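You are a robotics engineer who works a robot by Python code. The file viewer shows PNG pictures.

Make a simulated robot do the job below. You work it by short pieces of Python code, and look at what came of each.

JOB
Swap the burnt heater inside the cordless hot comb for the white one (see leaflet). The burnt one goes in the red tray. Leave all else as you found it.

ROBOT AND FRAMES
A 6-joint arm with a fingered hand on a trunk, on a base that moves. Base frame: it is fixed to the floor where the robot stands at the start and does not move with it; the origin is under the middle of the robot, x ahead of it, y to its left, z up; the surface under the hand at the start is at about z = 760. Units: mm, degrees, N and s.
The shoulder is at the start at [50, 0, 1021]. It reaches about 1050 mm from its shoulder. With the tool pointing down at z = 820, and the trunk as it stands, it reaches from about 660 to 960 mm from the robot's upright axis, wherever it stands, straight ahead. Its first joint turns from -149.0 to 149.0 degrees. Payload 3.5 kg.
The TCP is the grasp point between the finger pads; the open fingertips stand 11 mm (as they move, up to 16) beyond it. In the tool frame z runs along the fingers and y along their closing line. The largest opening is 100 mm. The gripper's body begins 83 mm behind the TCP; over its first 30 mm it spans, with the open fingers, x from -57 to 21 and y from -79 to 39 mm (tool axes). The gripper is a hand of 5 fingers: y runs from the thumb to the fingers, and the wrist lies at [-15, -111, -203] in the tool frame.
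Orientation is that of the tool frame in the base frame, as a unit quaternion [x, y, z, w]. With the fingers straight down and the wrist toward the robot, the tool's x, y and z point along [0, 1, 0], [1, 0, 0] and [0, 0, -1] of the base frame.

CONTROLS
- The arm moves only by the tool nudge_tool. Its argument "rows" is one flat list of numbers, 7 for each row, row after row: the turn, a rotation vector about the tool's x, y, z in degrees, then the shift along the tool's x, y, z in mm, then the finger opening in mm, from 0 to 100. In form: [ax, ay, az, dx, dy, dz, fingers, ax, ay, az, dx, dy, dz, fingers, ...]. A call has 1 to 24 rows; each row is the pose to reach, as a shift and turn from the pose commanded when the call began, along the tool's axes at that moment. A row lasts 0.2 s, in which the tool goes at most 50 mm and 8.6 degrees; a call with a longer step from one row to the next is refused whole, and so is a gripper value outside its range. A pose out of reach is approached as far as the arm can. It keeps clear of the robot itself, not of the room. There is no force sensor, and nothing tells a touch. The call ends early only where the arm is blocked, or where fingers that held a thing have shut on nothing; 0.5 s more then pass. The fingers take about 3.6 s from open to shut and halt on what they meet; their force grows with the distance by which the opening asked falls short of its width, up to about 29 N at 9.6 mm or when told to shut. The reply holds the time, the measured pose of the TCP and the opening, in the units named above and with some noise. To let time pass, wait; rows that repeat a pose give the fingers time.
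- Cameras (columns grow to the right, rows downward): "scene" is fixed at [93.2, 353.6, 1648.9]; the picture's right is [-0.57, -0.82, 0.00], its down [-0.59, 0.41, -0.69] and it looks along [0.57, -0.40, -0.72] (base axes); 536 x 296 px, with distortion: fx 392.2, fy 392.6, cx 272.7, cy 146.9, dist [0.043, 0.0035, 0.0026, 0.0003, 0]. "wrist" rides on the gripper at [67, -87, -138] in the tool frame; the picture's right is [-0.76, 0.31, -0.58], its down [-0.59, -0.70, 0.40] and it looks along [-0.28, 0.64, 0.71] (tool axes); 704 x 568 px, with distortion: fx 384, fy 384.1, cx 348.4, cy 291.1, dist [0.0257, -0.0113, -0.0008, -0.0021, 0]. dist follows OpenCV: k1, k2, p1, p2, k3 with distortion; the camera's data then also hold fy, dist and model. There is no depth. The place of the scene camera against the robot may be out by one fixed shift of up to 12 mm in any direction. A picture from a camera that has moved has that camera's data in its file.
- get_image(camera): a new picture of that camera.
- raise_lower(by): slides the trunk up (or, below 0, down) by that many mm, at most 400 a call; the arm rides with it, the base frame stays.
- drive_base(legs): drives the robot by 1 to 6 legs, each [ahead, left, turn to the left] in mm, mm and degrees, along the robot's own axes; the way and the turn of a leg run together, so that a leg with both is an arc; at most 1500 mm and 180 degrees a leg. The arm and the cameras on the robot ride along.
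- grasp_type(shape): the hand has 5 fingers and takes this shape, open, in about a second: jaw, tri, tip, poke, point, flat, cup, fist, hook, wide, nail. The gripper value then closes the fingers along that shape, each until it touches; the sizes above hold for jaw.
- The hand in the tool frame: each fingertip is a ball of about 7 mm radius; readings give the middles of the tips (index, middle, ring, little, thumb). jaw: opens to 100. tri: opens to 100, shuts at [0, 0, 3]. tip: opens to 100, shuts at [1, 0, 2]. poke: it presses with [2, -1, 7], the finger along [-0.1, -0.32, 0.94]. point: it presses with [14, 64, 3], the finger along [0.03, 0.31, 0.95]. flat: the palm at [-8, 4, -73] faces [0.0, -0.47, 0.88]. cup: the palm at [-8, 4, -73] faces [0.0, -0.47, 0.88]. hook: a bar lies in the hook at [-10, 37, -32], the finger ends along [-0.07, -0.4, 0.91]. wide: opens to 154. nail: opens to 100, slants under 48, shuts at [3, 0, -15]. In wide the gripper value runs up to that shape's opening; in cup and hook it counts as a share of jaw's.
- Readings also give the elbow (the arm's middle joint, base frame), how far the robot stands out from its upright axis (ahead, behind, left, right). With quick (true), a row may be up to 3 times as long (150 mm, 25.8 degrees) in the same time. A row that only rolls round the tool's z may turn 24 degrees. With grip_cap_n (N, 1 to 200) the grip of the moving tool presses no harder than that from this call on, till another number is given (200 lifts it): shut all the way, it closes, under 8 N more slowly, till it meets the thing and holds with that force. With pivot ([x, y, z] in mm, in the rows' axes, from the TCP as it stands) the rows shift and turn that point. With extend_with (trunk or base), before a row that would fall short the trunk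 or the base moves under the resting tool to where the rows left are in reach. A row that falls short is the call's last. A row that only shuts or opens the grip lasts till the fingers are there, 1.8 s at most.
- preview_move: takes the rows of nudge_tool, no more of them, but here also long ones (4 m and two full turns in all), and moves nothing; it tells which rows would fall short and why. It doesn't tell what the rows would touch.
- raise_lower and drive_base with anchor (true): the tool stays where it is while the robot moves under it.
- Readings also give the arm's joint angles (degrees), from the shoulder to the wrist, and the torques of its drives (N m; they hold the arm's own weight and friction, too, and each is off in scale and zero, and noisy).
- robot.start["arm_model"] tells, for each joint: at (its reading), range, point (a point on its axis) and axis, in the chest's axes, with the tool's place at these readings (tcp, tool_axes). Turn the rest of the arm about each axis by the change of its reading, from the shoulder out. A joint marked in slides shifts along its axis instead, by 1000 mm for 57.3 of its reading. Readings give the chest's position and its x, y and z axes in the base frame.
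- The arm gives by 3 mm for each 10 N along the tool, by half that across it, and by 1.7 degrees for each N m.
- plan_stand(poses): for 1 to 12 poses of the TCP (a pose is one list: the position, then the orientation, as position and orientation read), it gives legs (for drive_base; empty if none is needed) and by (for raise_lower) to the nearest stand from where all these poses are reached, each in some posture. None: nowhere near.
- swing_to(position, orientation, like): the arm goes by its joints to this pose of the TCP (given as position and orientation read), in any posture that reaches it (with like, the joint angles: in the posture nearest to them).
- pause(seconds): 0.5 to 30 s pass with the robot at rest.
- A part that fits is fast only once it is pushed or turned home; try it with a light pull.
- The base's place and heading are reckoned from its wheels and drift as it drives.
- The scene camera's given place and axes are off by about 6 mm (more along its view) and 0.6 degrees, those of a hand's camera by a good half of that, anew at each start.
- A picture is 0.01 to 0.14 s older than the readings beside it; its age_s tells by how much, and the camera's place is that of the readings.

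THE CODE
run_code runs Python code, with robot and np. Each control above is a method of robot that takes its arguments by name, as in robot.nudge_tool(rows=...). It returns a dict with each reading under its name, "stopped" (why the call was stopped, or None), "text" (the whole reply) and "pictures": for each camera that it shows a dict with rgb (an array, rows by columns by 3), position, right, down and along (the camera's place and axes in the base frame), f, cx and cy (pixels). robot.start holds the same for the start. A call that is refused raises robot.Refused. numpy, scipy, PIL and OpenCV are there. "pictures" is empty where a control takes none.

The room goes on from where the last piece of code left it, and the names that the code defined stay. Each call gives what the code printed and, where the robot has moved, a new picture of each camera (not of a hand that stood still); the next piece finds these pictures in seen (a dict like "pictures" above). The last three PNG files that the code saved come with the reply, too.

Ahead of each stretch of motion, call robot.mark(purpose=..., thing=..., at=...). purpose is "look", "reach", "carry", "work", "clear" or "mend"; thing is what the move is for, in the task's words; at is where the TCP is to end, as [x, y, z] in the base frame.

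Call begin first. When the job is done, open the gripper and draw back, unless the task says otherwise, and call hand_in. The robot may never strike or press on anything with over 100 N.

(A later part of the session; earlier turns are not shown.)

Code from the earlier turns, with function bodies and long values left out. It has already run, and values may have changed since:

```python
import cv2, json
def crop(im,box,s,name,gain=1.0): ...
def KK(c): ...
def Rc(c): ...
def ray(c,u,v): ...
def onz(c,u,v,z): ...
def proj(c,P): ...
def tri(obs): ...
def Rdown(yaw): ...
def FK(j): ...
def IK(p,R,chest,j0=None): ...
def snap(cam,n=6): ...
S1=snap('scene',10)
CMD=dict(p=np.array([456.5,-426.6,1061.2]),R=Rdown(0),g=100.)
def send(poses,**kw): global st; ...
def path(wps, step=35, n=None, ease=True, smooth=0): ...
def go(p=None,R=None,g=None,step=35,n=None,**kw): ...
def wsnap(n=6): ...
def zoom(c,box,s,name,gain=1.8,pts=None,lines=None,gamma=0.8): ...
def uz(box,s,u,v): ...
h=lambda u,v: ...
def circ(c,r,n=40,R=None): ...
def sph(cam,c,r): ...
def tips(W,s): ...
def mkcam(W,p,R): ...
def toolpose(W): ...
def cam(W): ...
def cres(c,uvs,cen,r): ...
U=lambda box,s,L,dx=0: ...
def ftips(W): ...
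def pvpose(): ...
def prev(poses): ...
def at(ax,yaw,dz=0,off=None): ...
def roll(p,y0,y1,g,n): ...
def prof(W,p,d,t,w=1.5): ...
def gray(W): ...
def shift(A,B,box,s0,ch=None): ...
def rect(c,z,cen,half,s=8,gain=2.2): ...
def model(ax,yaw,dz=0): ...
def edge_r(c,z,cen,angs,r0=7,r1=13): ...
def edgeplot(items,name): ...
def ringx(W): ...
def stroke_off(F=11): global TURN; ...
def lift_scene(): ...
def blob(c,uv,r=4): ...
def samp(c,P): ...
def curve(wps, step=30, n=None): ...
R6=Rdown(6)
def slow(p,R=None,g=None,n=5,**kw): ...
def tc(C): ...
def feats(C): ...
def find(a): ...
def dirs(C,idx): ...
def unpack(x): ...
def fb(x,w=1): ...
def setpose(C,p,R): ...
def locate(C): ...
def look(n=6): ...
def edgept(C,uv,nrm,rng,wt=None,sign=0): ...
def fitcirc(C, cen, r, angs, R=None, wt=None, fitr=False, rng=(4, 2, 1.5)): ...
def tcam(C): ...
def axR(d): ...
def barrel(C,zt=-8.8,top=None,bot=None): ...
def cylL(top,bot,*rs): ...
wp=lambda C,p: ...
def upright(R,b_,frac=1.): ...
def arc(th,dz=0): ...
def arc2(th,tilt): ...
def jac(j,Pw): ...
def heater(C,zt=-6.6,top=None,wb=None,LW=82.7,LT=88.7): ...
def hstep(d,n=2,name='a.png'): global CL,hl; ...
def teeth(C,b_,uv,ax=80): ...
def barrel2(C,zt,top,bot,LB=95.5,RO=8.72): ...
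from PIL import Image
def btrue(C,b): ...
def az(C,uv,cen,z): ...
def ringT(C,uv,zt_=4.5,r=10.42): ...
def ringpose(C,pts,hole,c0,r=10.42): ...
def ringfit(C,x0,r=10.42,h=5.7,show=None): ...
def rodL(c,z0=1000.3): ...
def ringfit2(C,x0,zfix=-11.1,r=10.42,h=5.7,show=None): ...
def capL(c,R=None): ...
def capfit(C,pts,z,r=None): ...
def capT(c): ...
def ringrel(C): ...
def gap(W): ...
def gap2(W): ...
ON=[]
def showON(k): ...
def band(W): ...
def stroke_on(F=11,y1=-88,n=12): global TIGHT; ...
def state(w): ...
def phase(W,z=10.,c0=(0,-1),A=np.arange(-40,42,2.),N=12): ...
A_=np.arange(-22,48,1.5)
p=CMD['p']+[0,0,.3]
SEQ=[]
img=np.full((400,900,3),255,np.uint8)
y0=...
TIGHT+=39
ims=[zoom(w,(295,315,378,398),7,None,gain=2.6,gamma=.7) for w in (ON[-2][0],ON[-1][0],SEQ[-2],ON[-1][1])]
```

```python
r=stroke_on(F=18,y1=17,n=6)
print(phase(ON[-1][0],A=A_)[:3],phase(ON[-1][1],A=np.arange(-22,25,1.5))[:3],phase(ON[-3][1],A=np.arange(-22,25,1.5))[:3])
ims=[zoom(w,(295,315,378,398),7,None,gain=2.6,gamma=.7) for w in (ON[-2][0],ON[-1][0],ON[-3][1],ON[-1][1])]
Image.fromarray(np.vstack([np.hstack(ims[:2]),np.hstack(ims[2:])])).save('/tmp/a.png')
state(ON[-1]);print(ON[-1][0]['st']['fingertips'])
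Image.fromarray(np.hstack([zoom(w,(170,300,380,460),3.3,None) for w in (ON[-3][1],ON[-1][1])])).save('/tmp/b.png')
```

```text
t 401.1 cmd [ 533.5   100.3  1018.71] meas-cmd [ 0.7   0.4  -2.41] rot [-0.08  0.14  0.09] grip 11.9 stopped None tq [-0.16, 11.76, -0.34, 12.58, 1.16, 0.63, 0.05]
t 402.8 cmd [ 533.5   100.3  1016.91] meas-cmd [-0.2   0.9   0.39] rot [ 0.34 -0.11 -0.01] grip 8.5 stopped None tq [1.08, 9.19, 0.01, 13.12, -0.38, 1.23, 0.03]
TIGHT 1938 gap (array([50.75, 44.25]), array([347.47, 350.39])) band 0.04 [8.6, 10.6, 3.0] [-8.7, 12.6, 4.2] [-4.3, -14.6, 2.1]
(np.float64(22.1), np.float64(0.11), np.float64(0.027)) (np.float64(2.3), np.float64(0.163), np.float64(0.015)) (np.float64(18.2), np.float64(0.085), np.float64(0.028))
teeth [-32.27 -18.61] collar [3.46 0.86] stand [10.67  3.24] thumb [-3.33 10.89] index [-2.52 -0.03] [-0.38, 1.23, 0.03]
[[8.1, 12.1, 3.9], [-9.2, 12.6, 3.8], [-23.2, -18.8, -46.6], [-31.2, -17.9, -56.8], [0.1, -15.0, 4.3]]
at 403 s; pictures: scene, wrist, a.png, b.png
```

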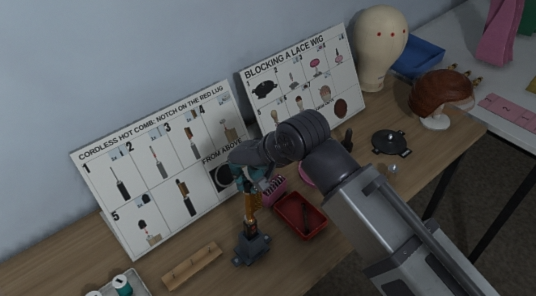

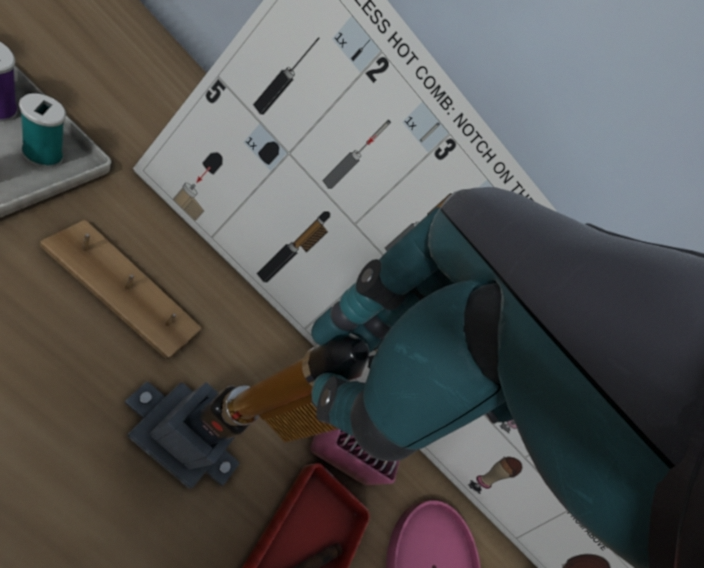

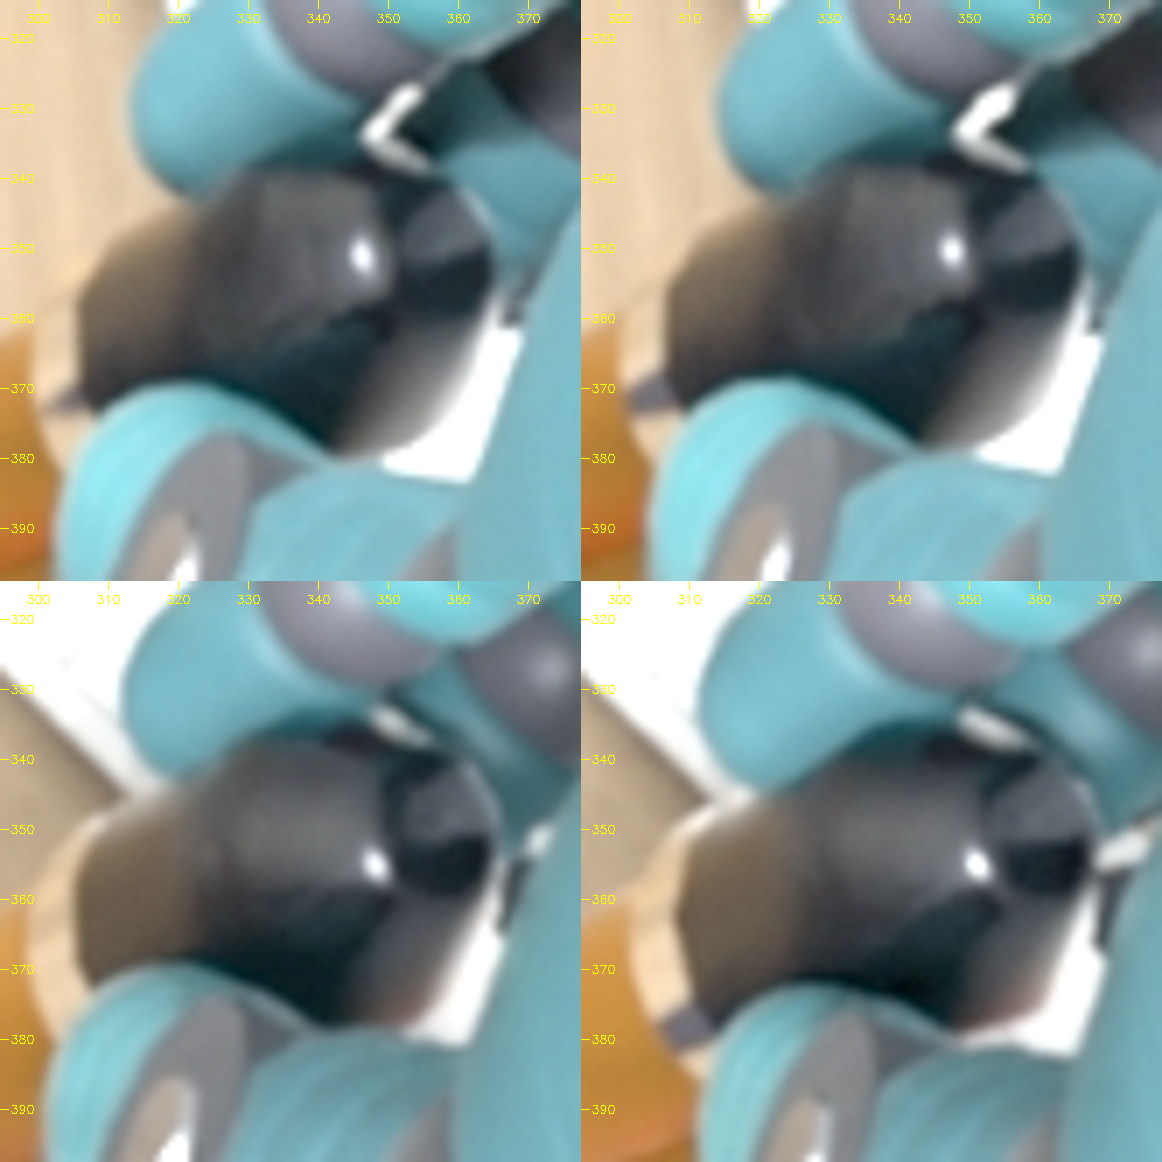

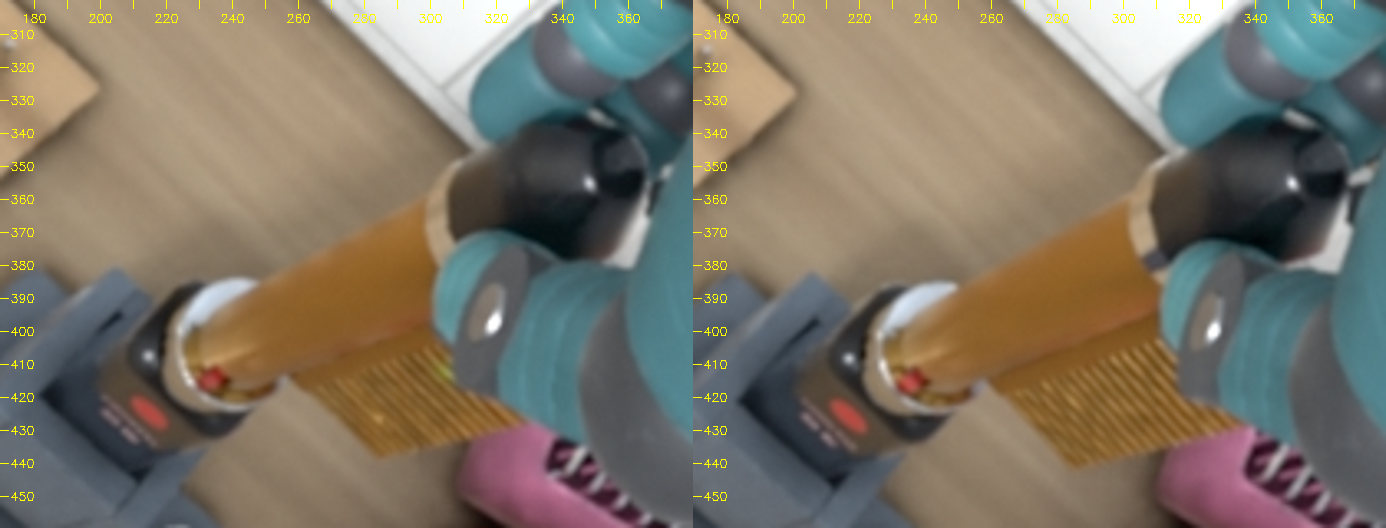

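```python
p=CMD['p'].copy();R17=CMD['R'];A0=ON[-1][1];print(lift_scene())
robot.mark(purpose='work',thing='cap of the cordless hot comb (light pull to check)',at=[float(v) for v in p+[0,0,6]])
send(slow(p+[0,0,6],R17,0,n=3))
A1=wsnap(8);print(lift_scene())
for nm,bx in dict(cap=(345,340,368,362),lug=(226,405,244,422),logo=(200,415,225,438),stand=(138,388,156,406)).items(): print(nm,shift(A0,A1,bx,(0,0))[0])
Image.fromarray(np.hstack([zoom(w,(130,300,380,480),2.8,None) for w in (A0,A1)])).save('/tmp/b.png')
```

```text
(array([ 0.1 , -0.38]), np.float64(1.5288303898070463))
t 403.9 cmd [ 533.5   100.3  1022.91] meas-cmd [ 0.4  -0.7  -5.81] rot [0.16 0.02 0.31] grip 7.7 stopped None tq [0.77, 13.47, -0.54, 16.22, 0.39, 2.24, 0.09]
(array([ 0.07, -0.54]), np.float64(2.143178633546974))
cap [-3.15  0.32]
lug [-1.58 -0.18]
logo [-1.67 -0.78]
stand [-1.1 -0.7]
at 404 s; pictures: scene, wrist, b.png
```

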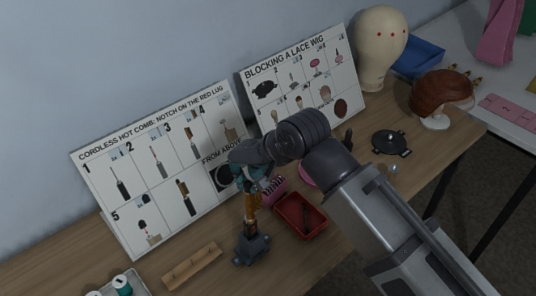

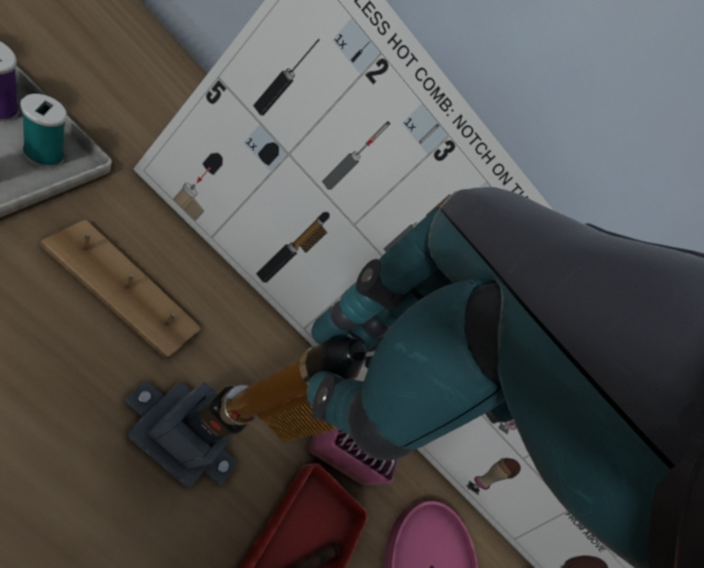

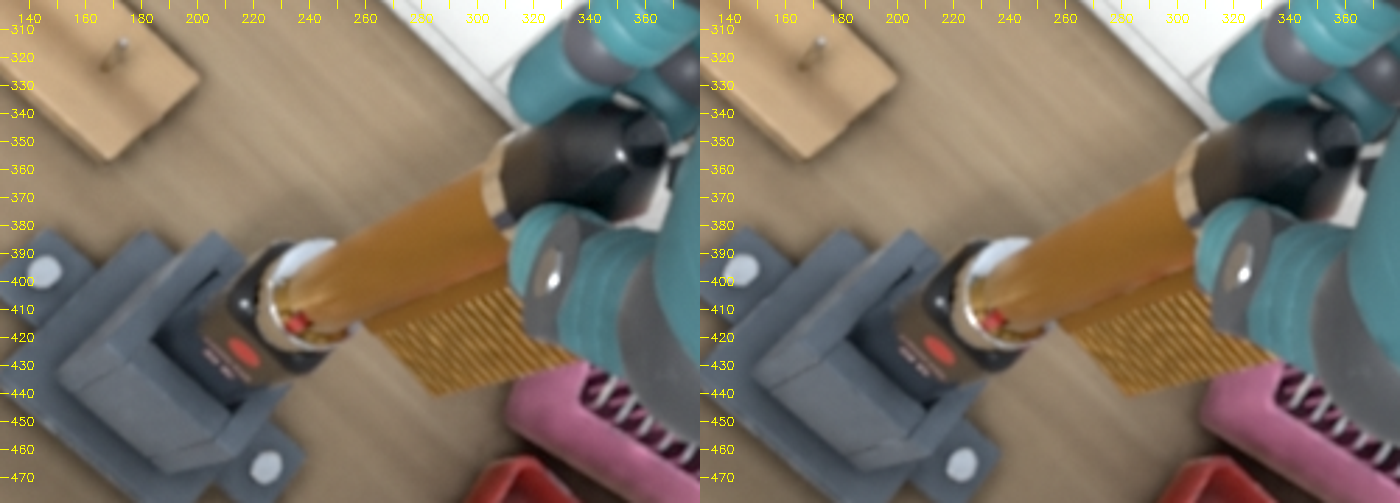

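```python
robot.mark(purpose='clear',thing='cordless hot comb',at=[455,90,1075])
send(slow(p,R17,0,n=2)+[(p,R17,40)])
A2=look()
P=curve([((532,100,1062),Rdown(12),50),((455,90,1075),R6,60)],n=9)
send(P)
CE=look();print(lift_scene())
zoom(CE,(130,220,400,440),4.5,'/tmp/a.png')
SE=snap('scene',10)
Image.fromarray(np.vstack([zoom(s_,(60,20,480,296),2.6,None,gain=1.4) for s_ in (S1,SE)])).save('/tmp/b.png')
Image.fromarray(np.hstack([zoom(s_,(220,165,335,275),6,None,gain=1.6) for s_ in (S1,SE)])).save('/tmp/c.png')
```

```text
t 406.2 cmd [ 533.5   100.3  1016.91] meas-cmd [ 0.2  -0.6  -2.11] rot [0.16 0.02 0.15] grip 40.5 stopped None tq [0.5, 10.14, 0.38, 12.62, 0.32, 1.01, 0.02]
tcp [ 534.67   99.68 1014.99] err [ 1.17 -0.62 -1.92] rot [0.3  0.01 0.09] (224, np.float64(0.18)) [[8.3, 27.3, 4.4], [-8.5, 27.0, 4.3]] [-0.2, -27.9, 3.8]
t 408.5 cmd [ 455.   90. 1075.] meas-cmd [ 0.1 -0.7 -1.1] rot [-0.09  0.24 -0.16] grip 60.1 stopped None tq [-0.4, 7.87, -0.24, 17.45, -0.07, 1.03, 0.09]
tcp [ 455.85   88.7  1074.12] err [ 0.85 -1.3  -0.88] rot [ 0.08  0.19 -0.1 ] (292, np.float64(0.14)) [[8.9, 36.8, 4.1], [-9.1, 36.4, 4.1]] [-1.5, -37.5, 3.7]
(array([-0.04, -0.23]), np.float64(0.9260292009592557))
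at 409 s; pictures: scene, wrist, a.png, b.png, c.png
```

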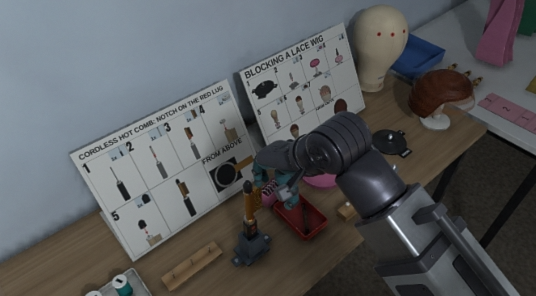

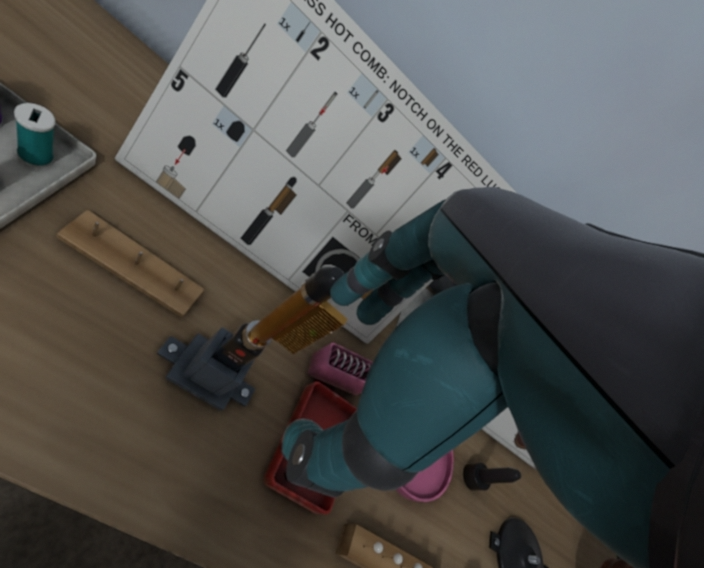

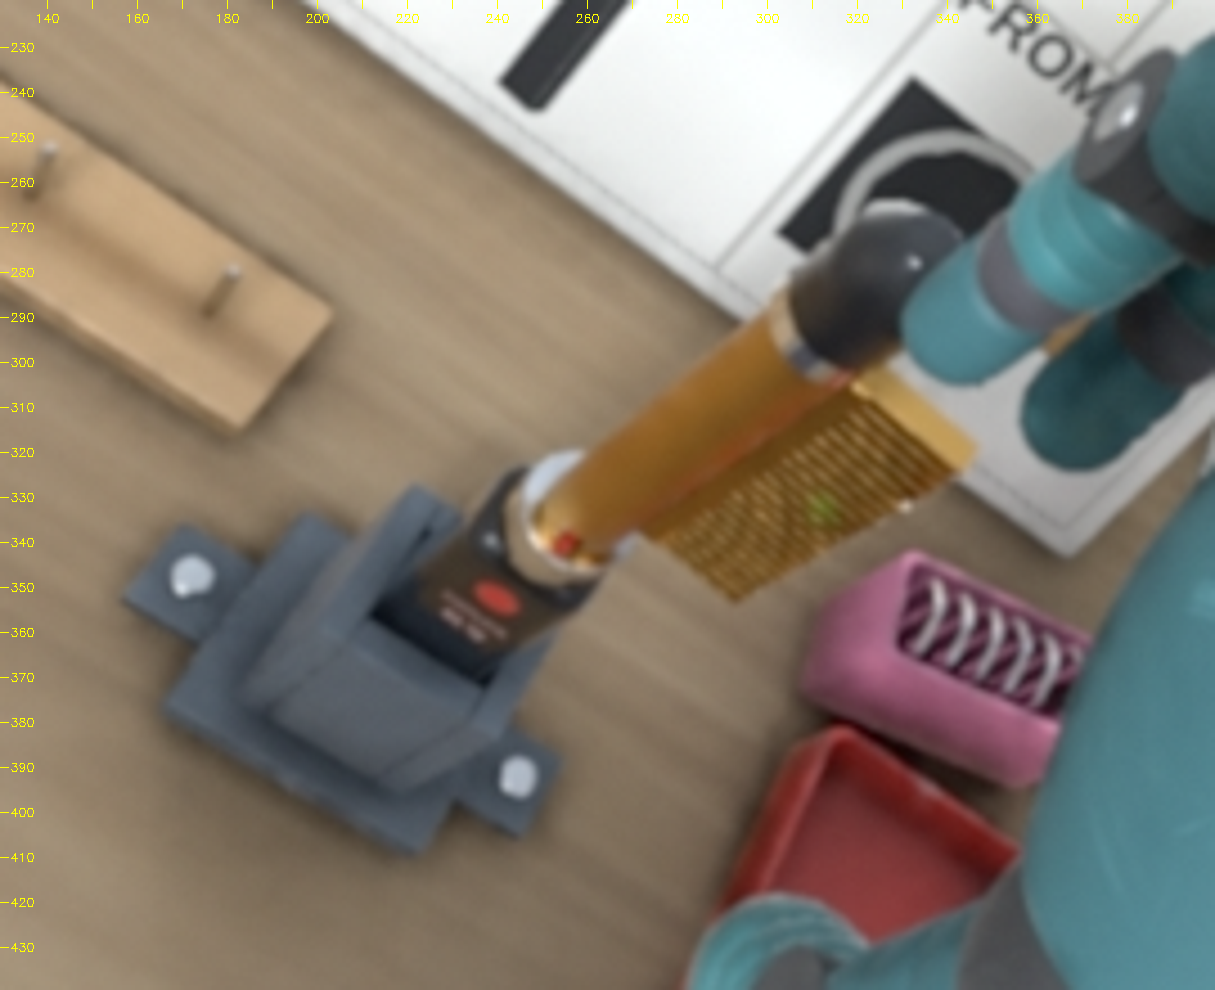

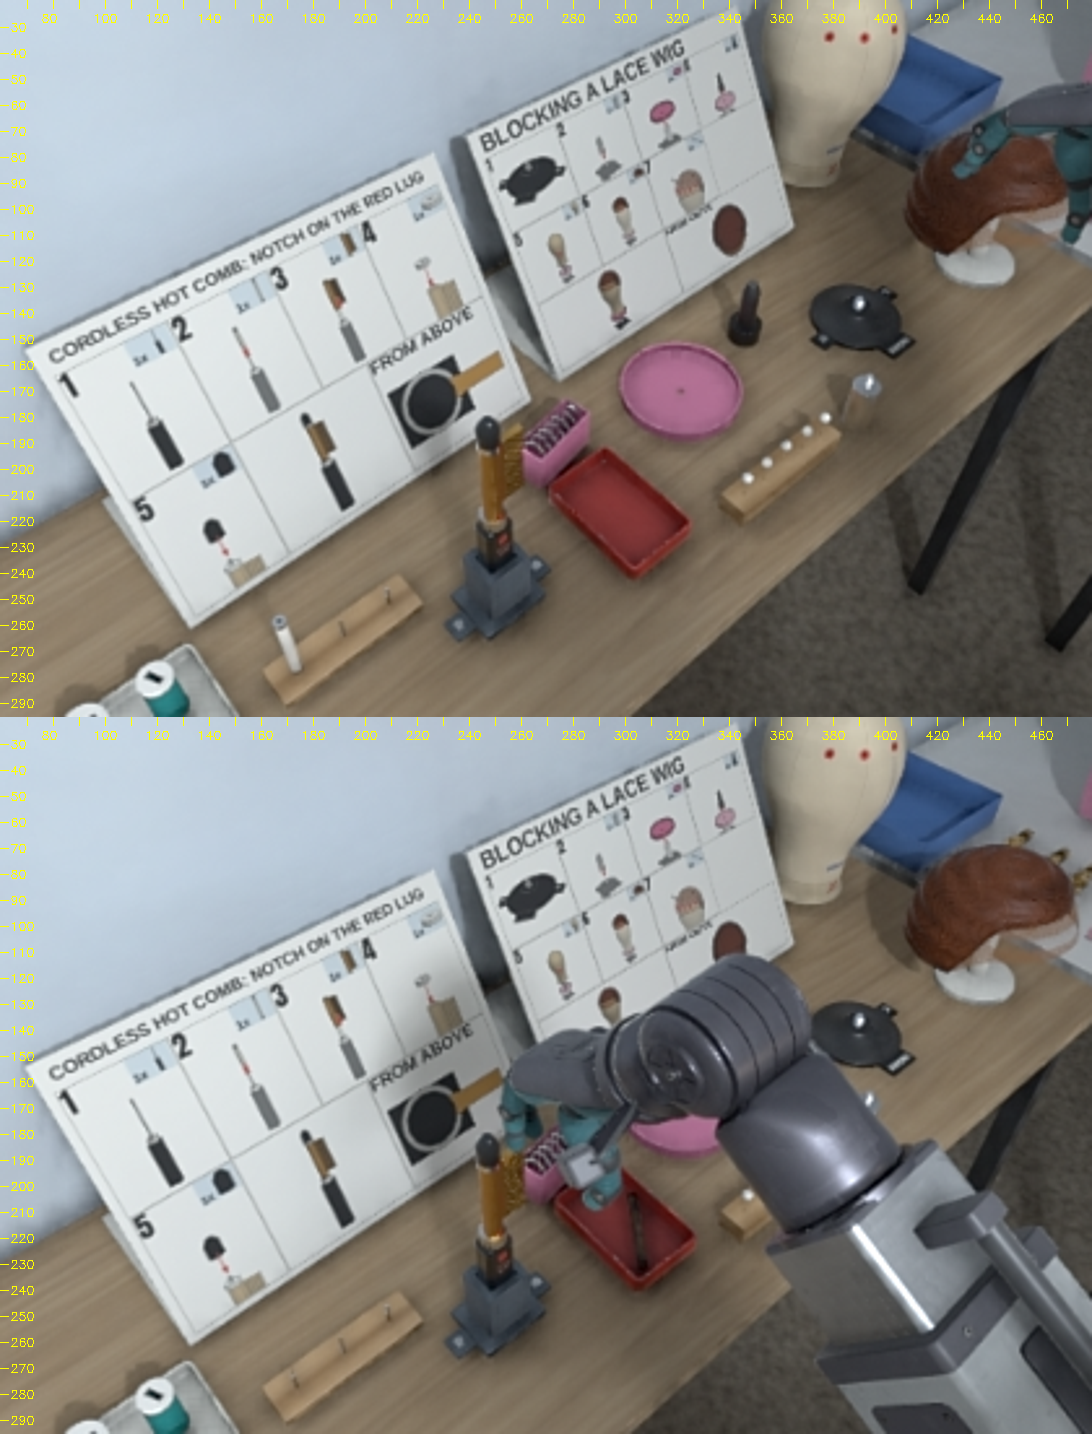

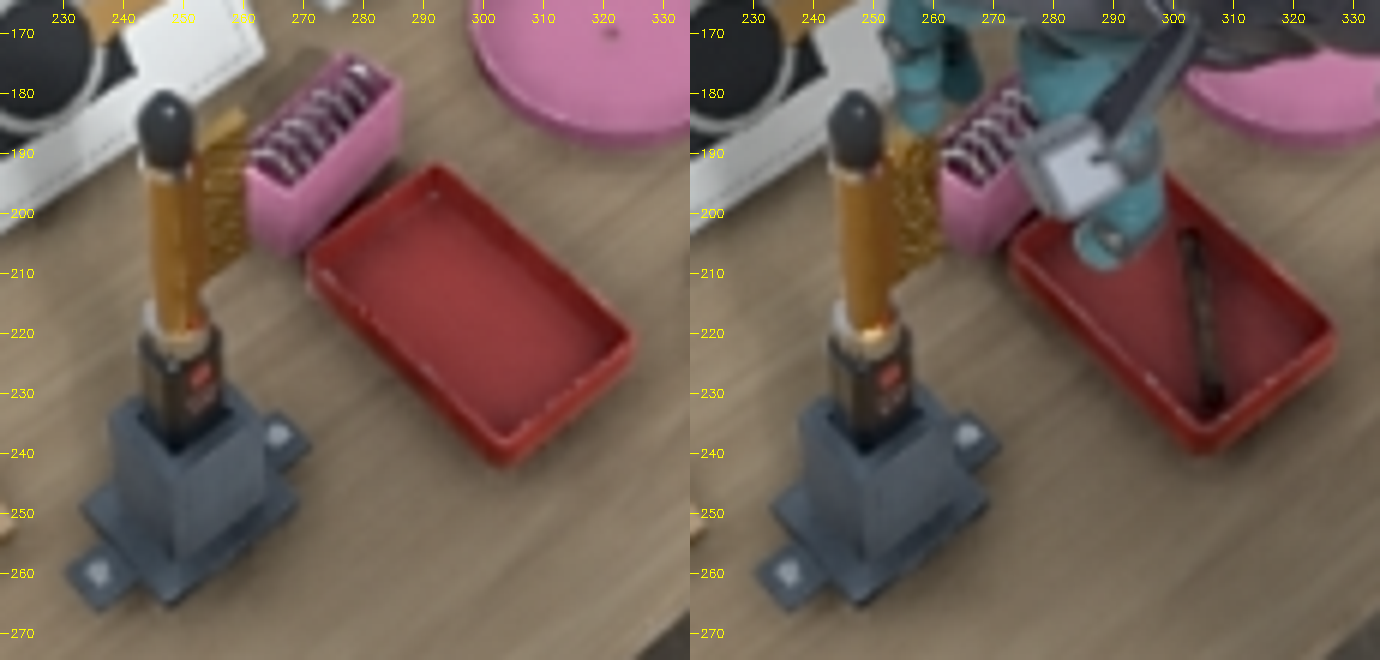

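```python
robot.mark(purpose='clear',thing='cordless hot comb',at=[395,85,1110])
P=slow((395,85,1110),R6,90,n=6);print(prev(P));send(P)
SE=snap('scene',10)
for nm,bx,z in [('tray',(296,228,312,245),775),('pink box',(260,196,272,209),780),('peg board',(160,278,185,292),770),('stand',(230,245,270,268),770),('cap',(242,179,251,195),1020),('handle',(244,219,257,233),880)]:
    s_=shift(S1,SE,bx,(0,0))[0];c_=np.array([bx[0]+bx[2],bx[1]+bx[3]])/2
    print(nm,s_,'mm',onz(S1,*(c_+s_),z)-onz(S1,*c_,z))
Image.fromarray(np.hstack([zoom(s_,(220,165,335,275),6,None,gain=1.6) for s_ in (S1,SE)])).save('/tmp/c.png')
```

```text
every row is in reach
fingertips at the last pose, as now bent (base frame): [[431.0, 98.0, 1104.0], [433.0, 80.0, 1104.0], [381.0, 60.0, 1149.0], [383.0, 50.0, 1157.0], [358.0, 80.0, 1106.0]]
t 410.0 cmd [ 395.   85. 1110.] meas-cmd [-0.6 -0.1 -1.8] rot [-0.01  0.16 -0.16] grip 88.9 stopped None tq [0.26, 7.42, -0.18, 22.61, 0.19, 1.0, -0.1]
tray [ 1.84 -1.93] mm [ 1.68 -7.27  0.  ]
pink box [-0.07 -0.06] mm [0.28 0.03 0.  ]
peg board [-0.06 -0.02] mm [ 0.13  0.08 -0.  ]
stand [ 0.05 -0.  ] mm [-0.06 -0.1   0.  ]
cap [0.12 0.05] mm [-0.25 -0.14  0.  ]
handle [-0.12 -0.18] mm [ 0.57 -0.03  0.  ]
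at 410 s; pictures: scene, wrist, c.png
```

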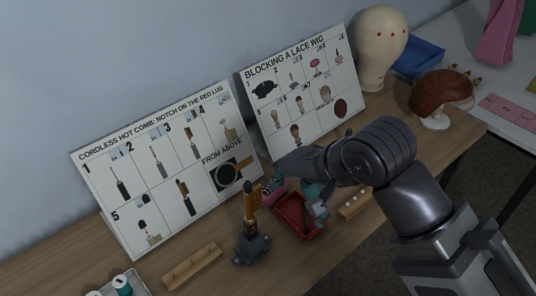

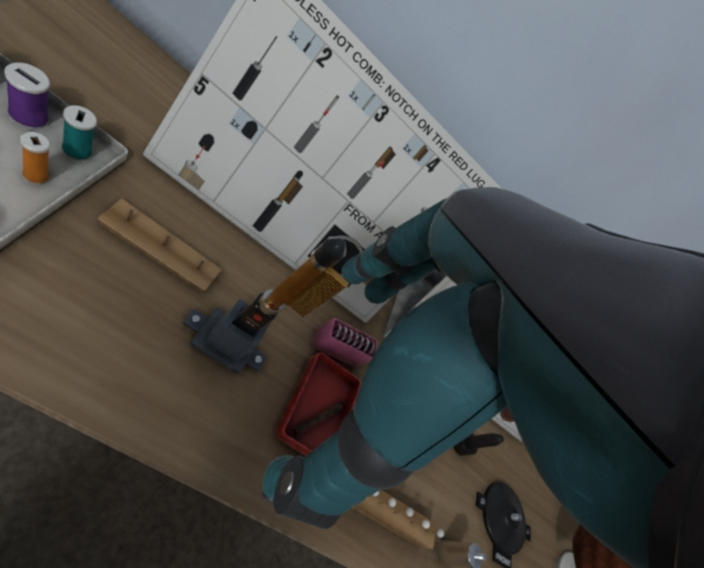

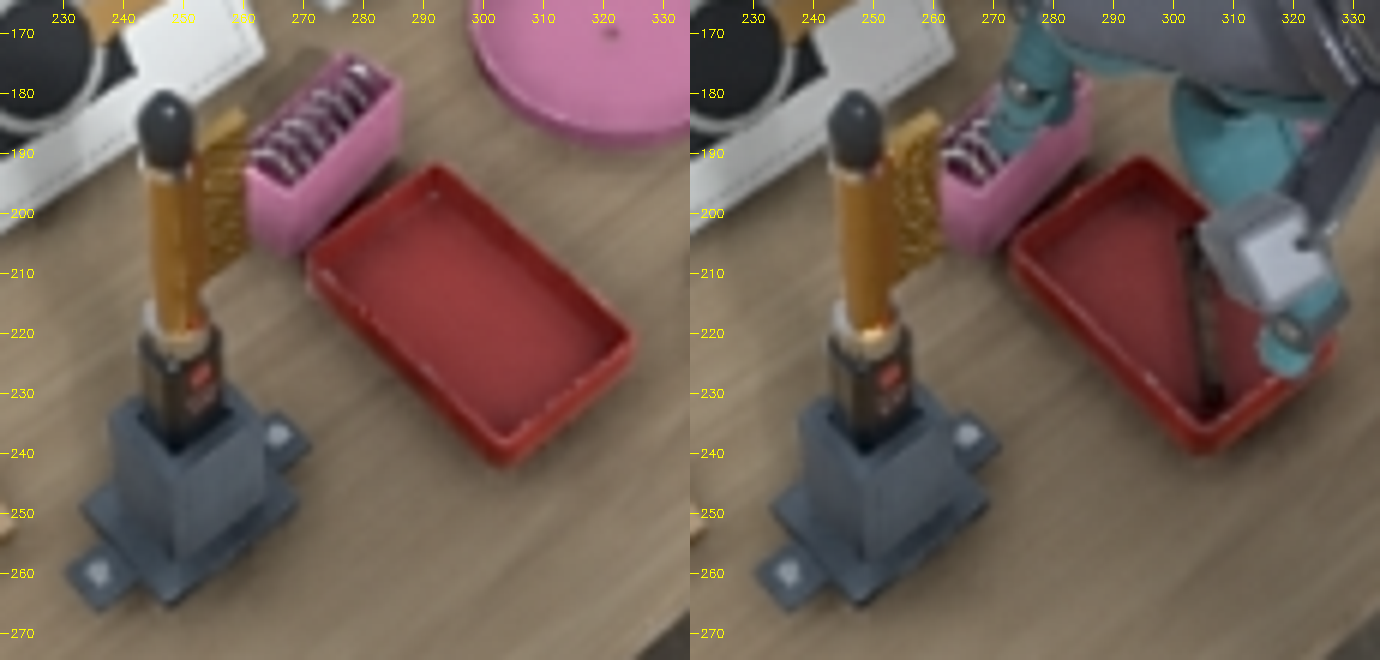

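Request:
hand_in()

```text
Handed in.
```

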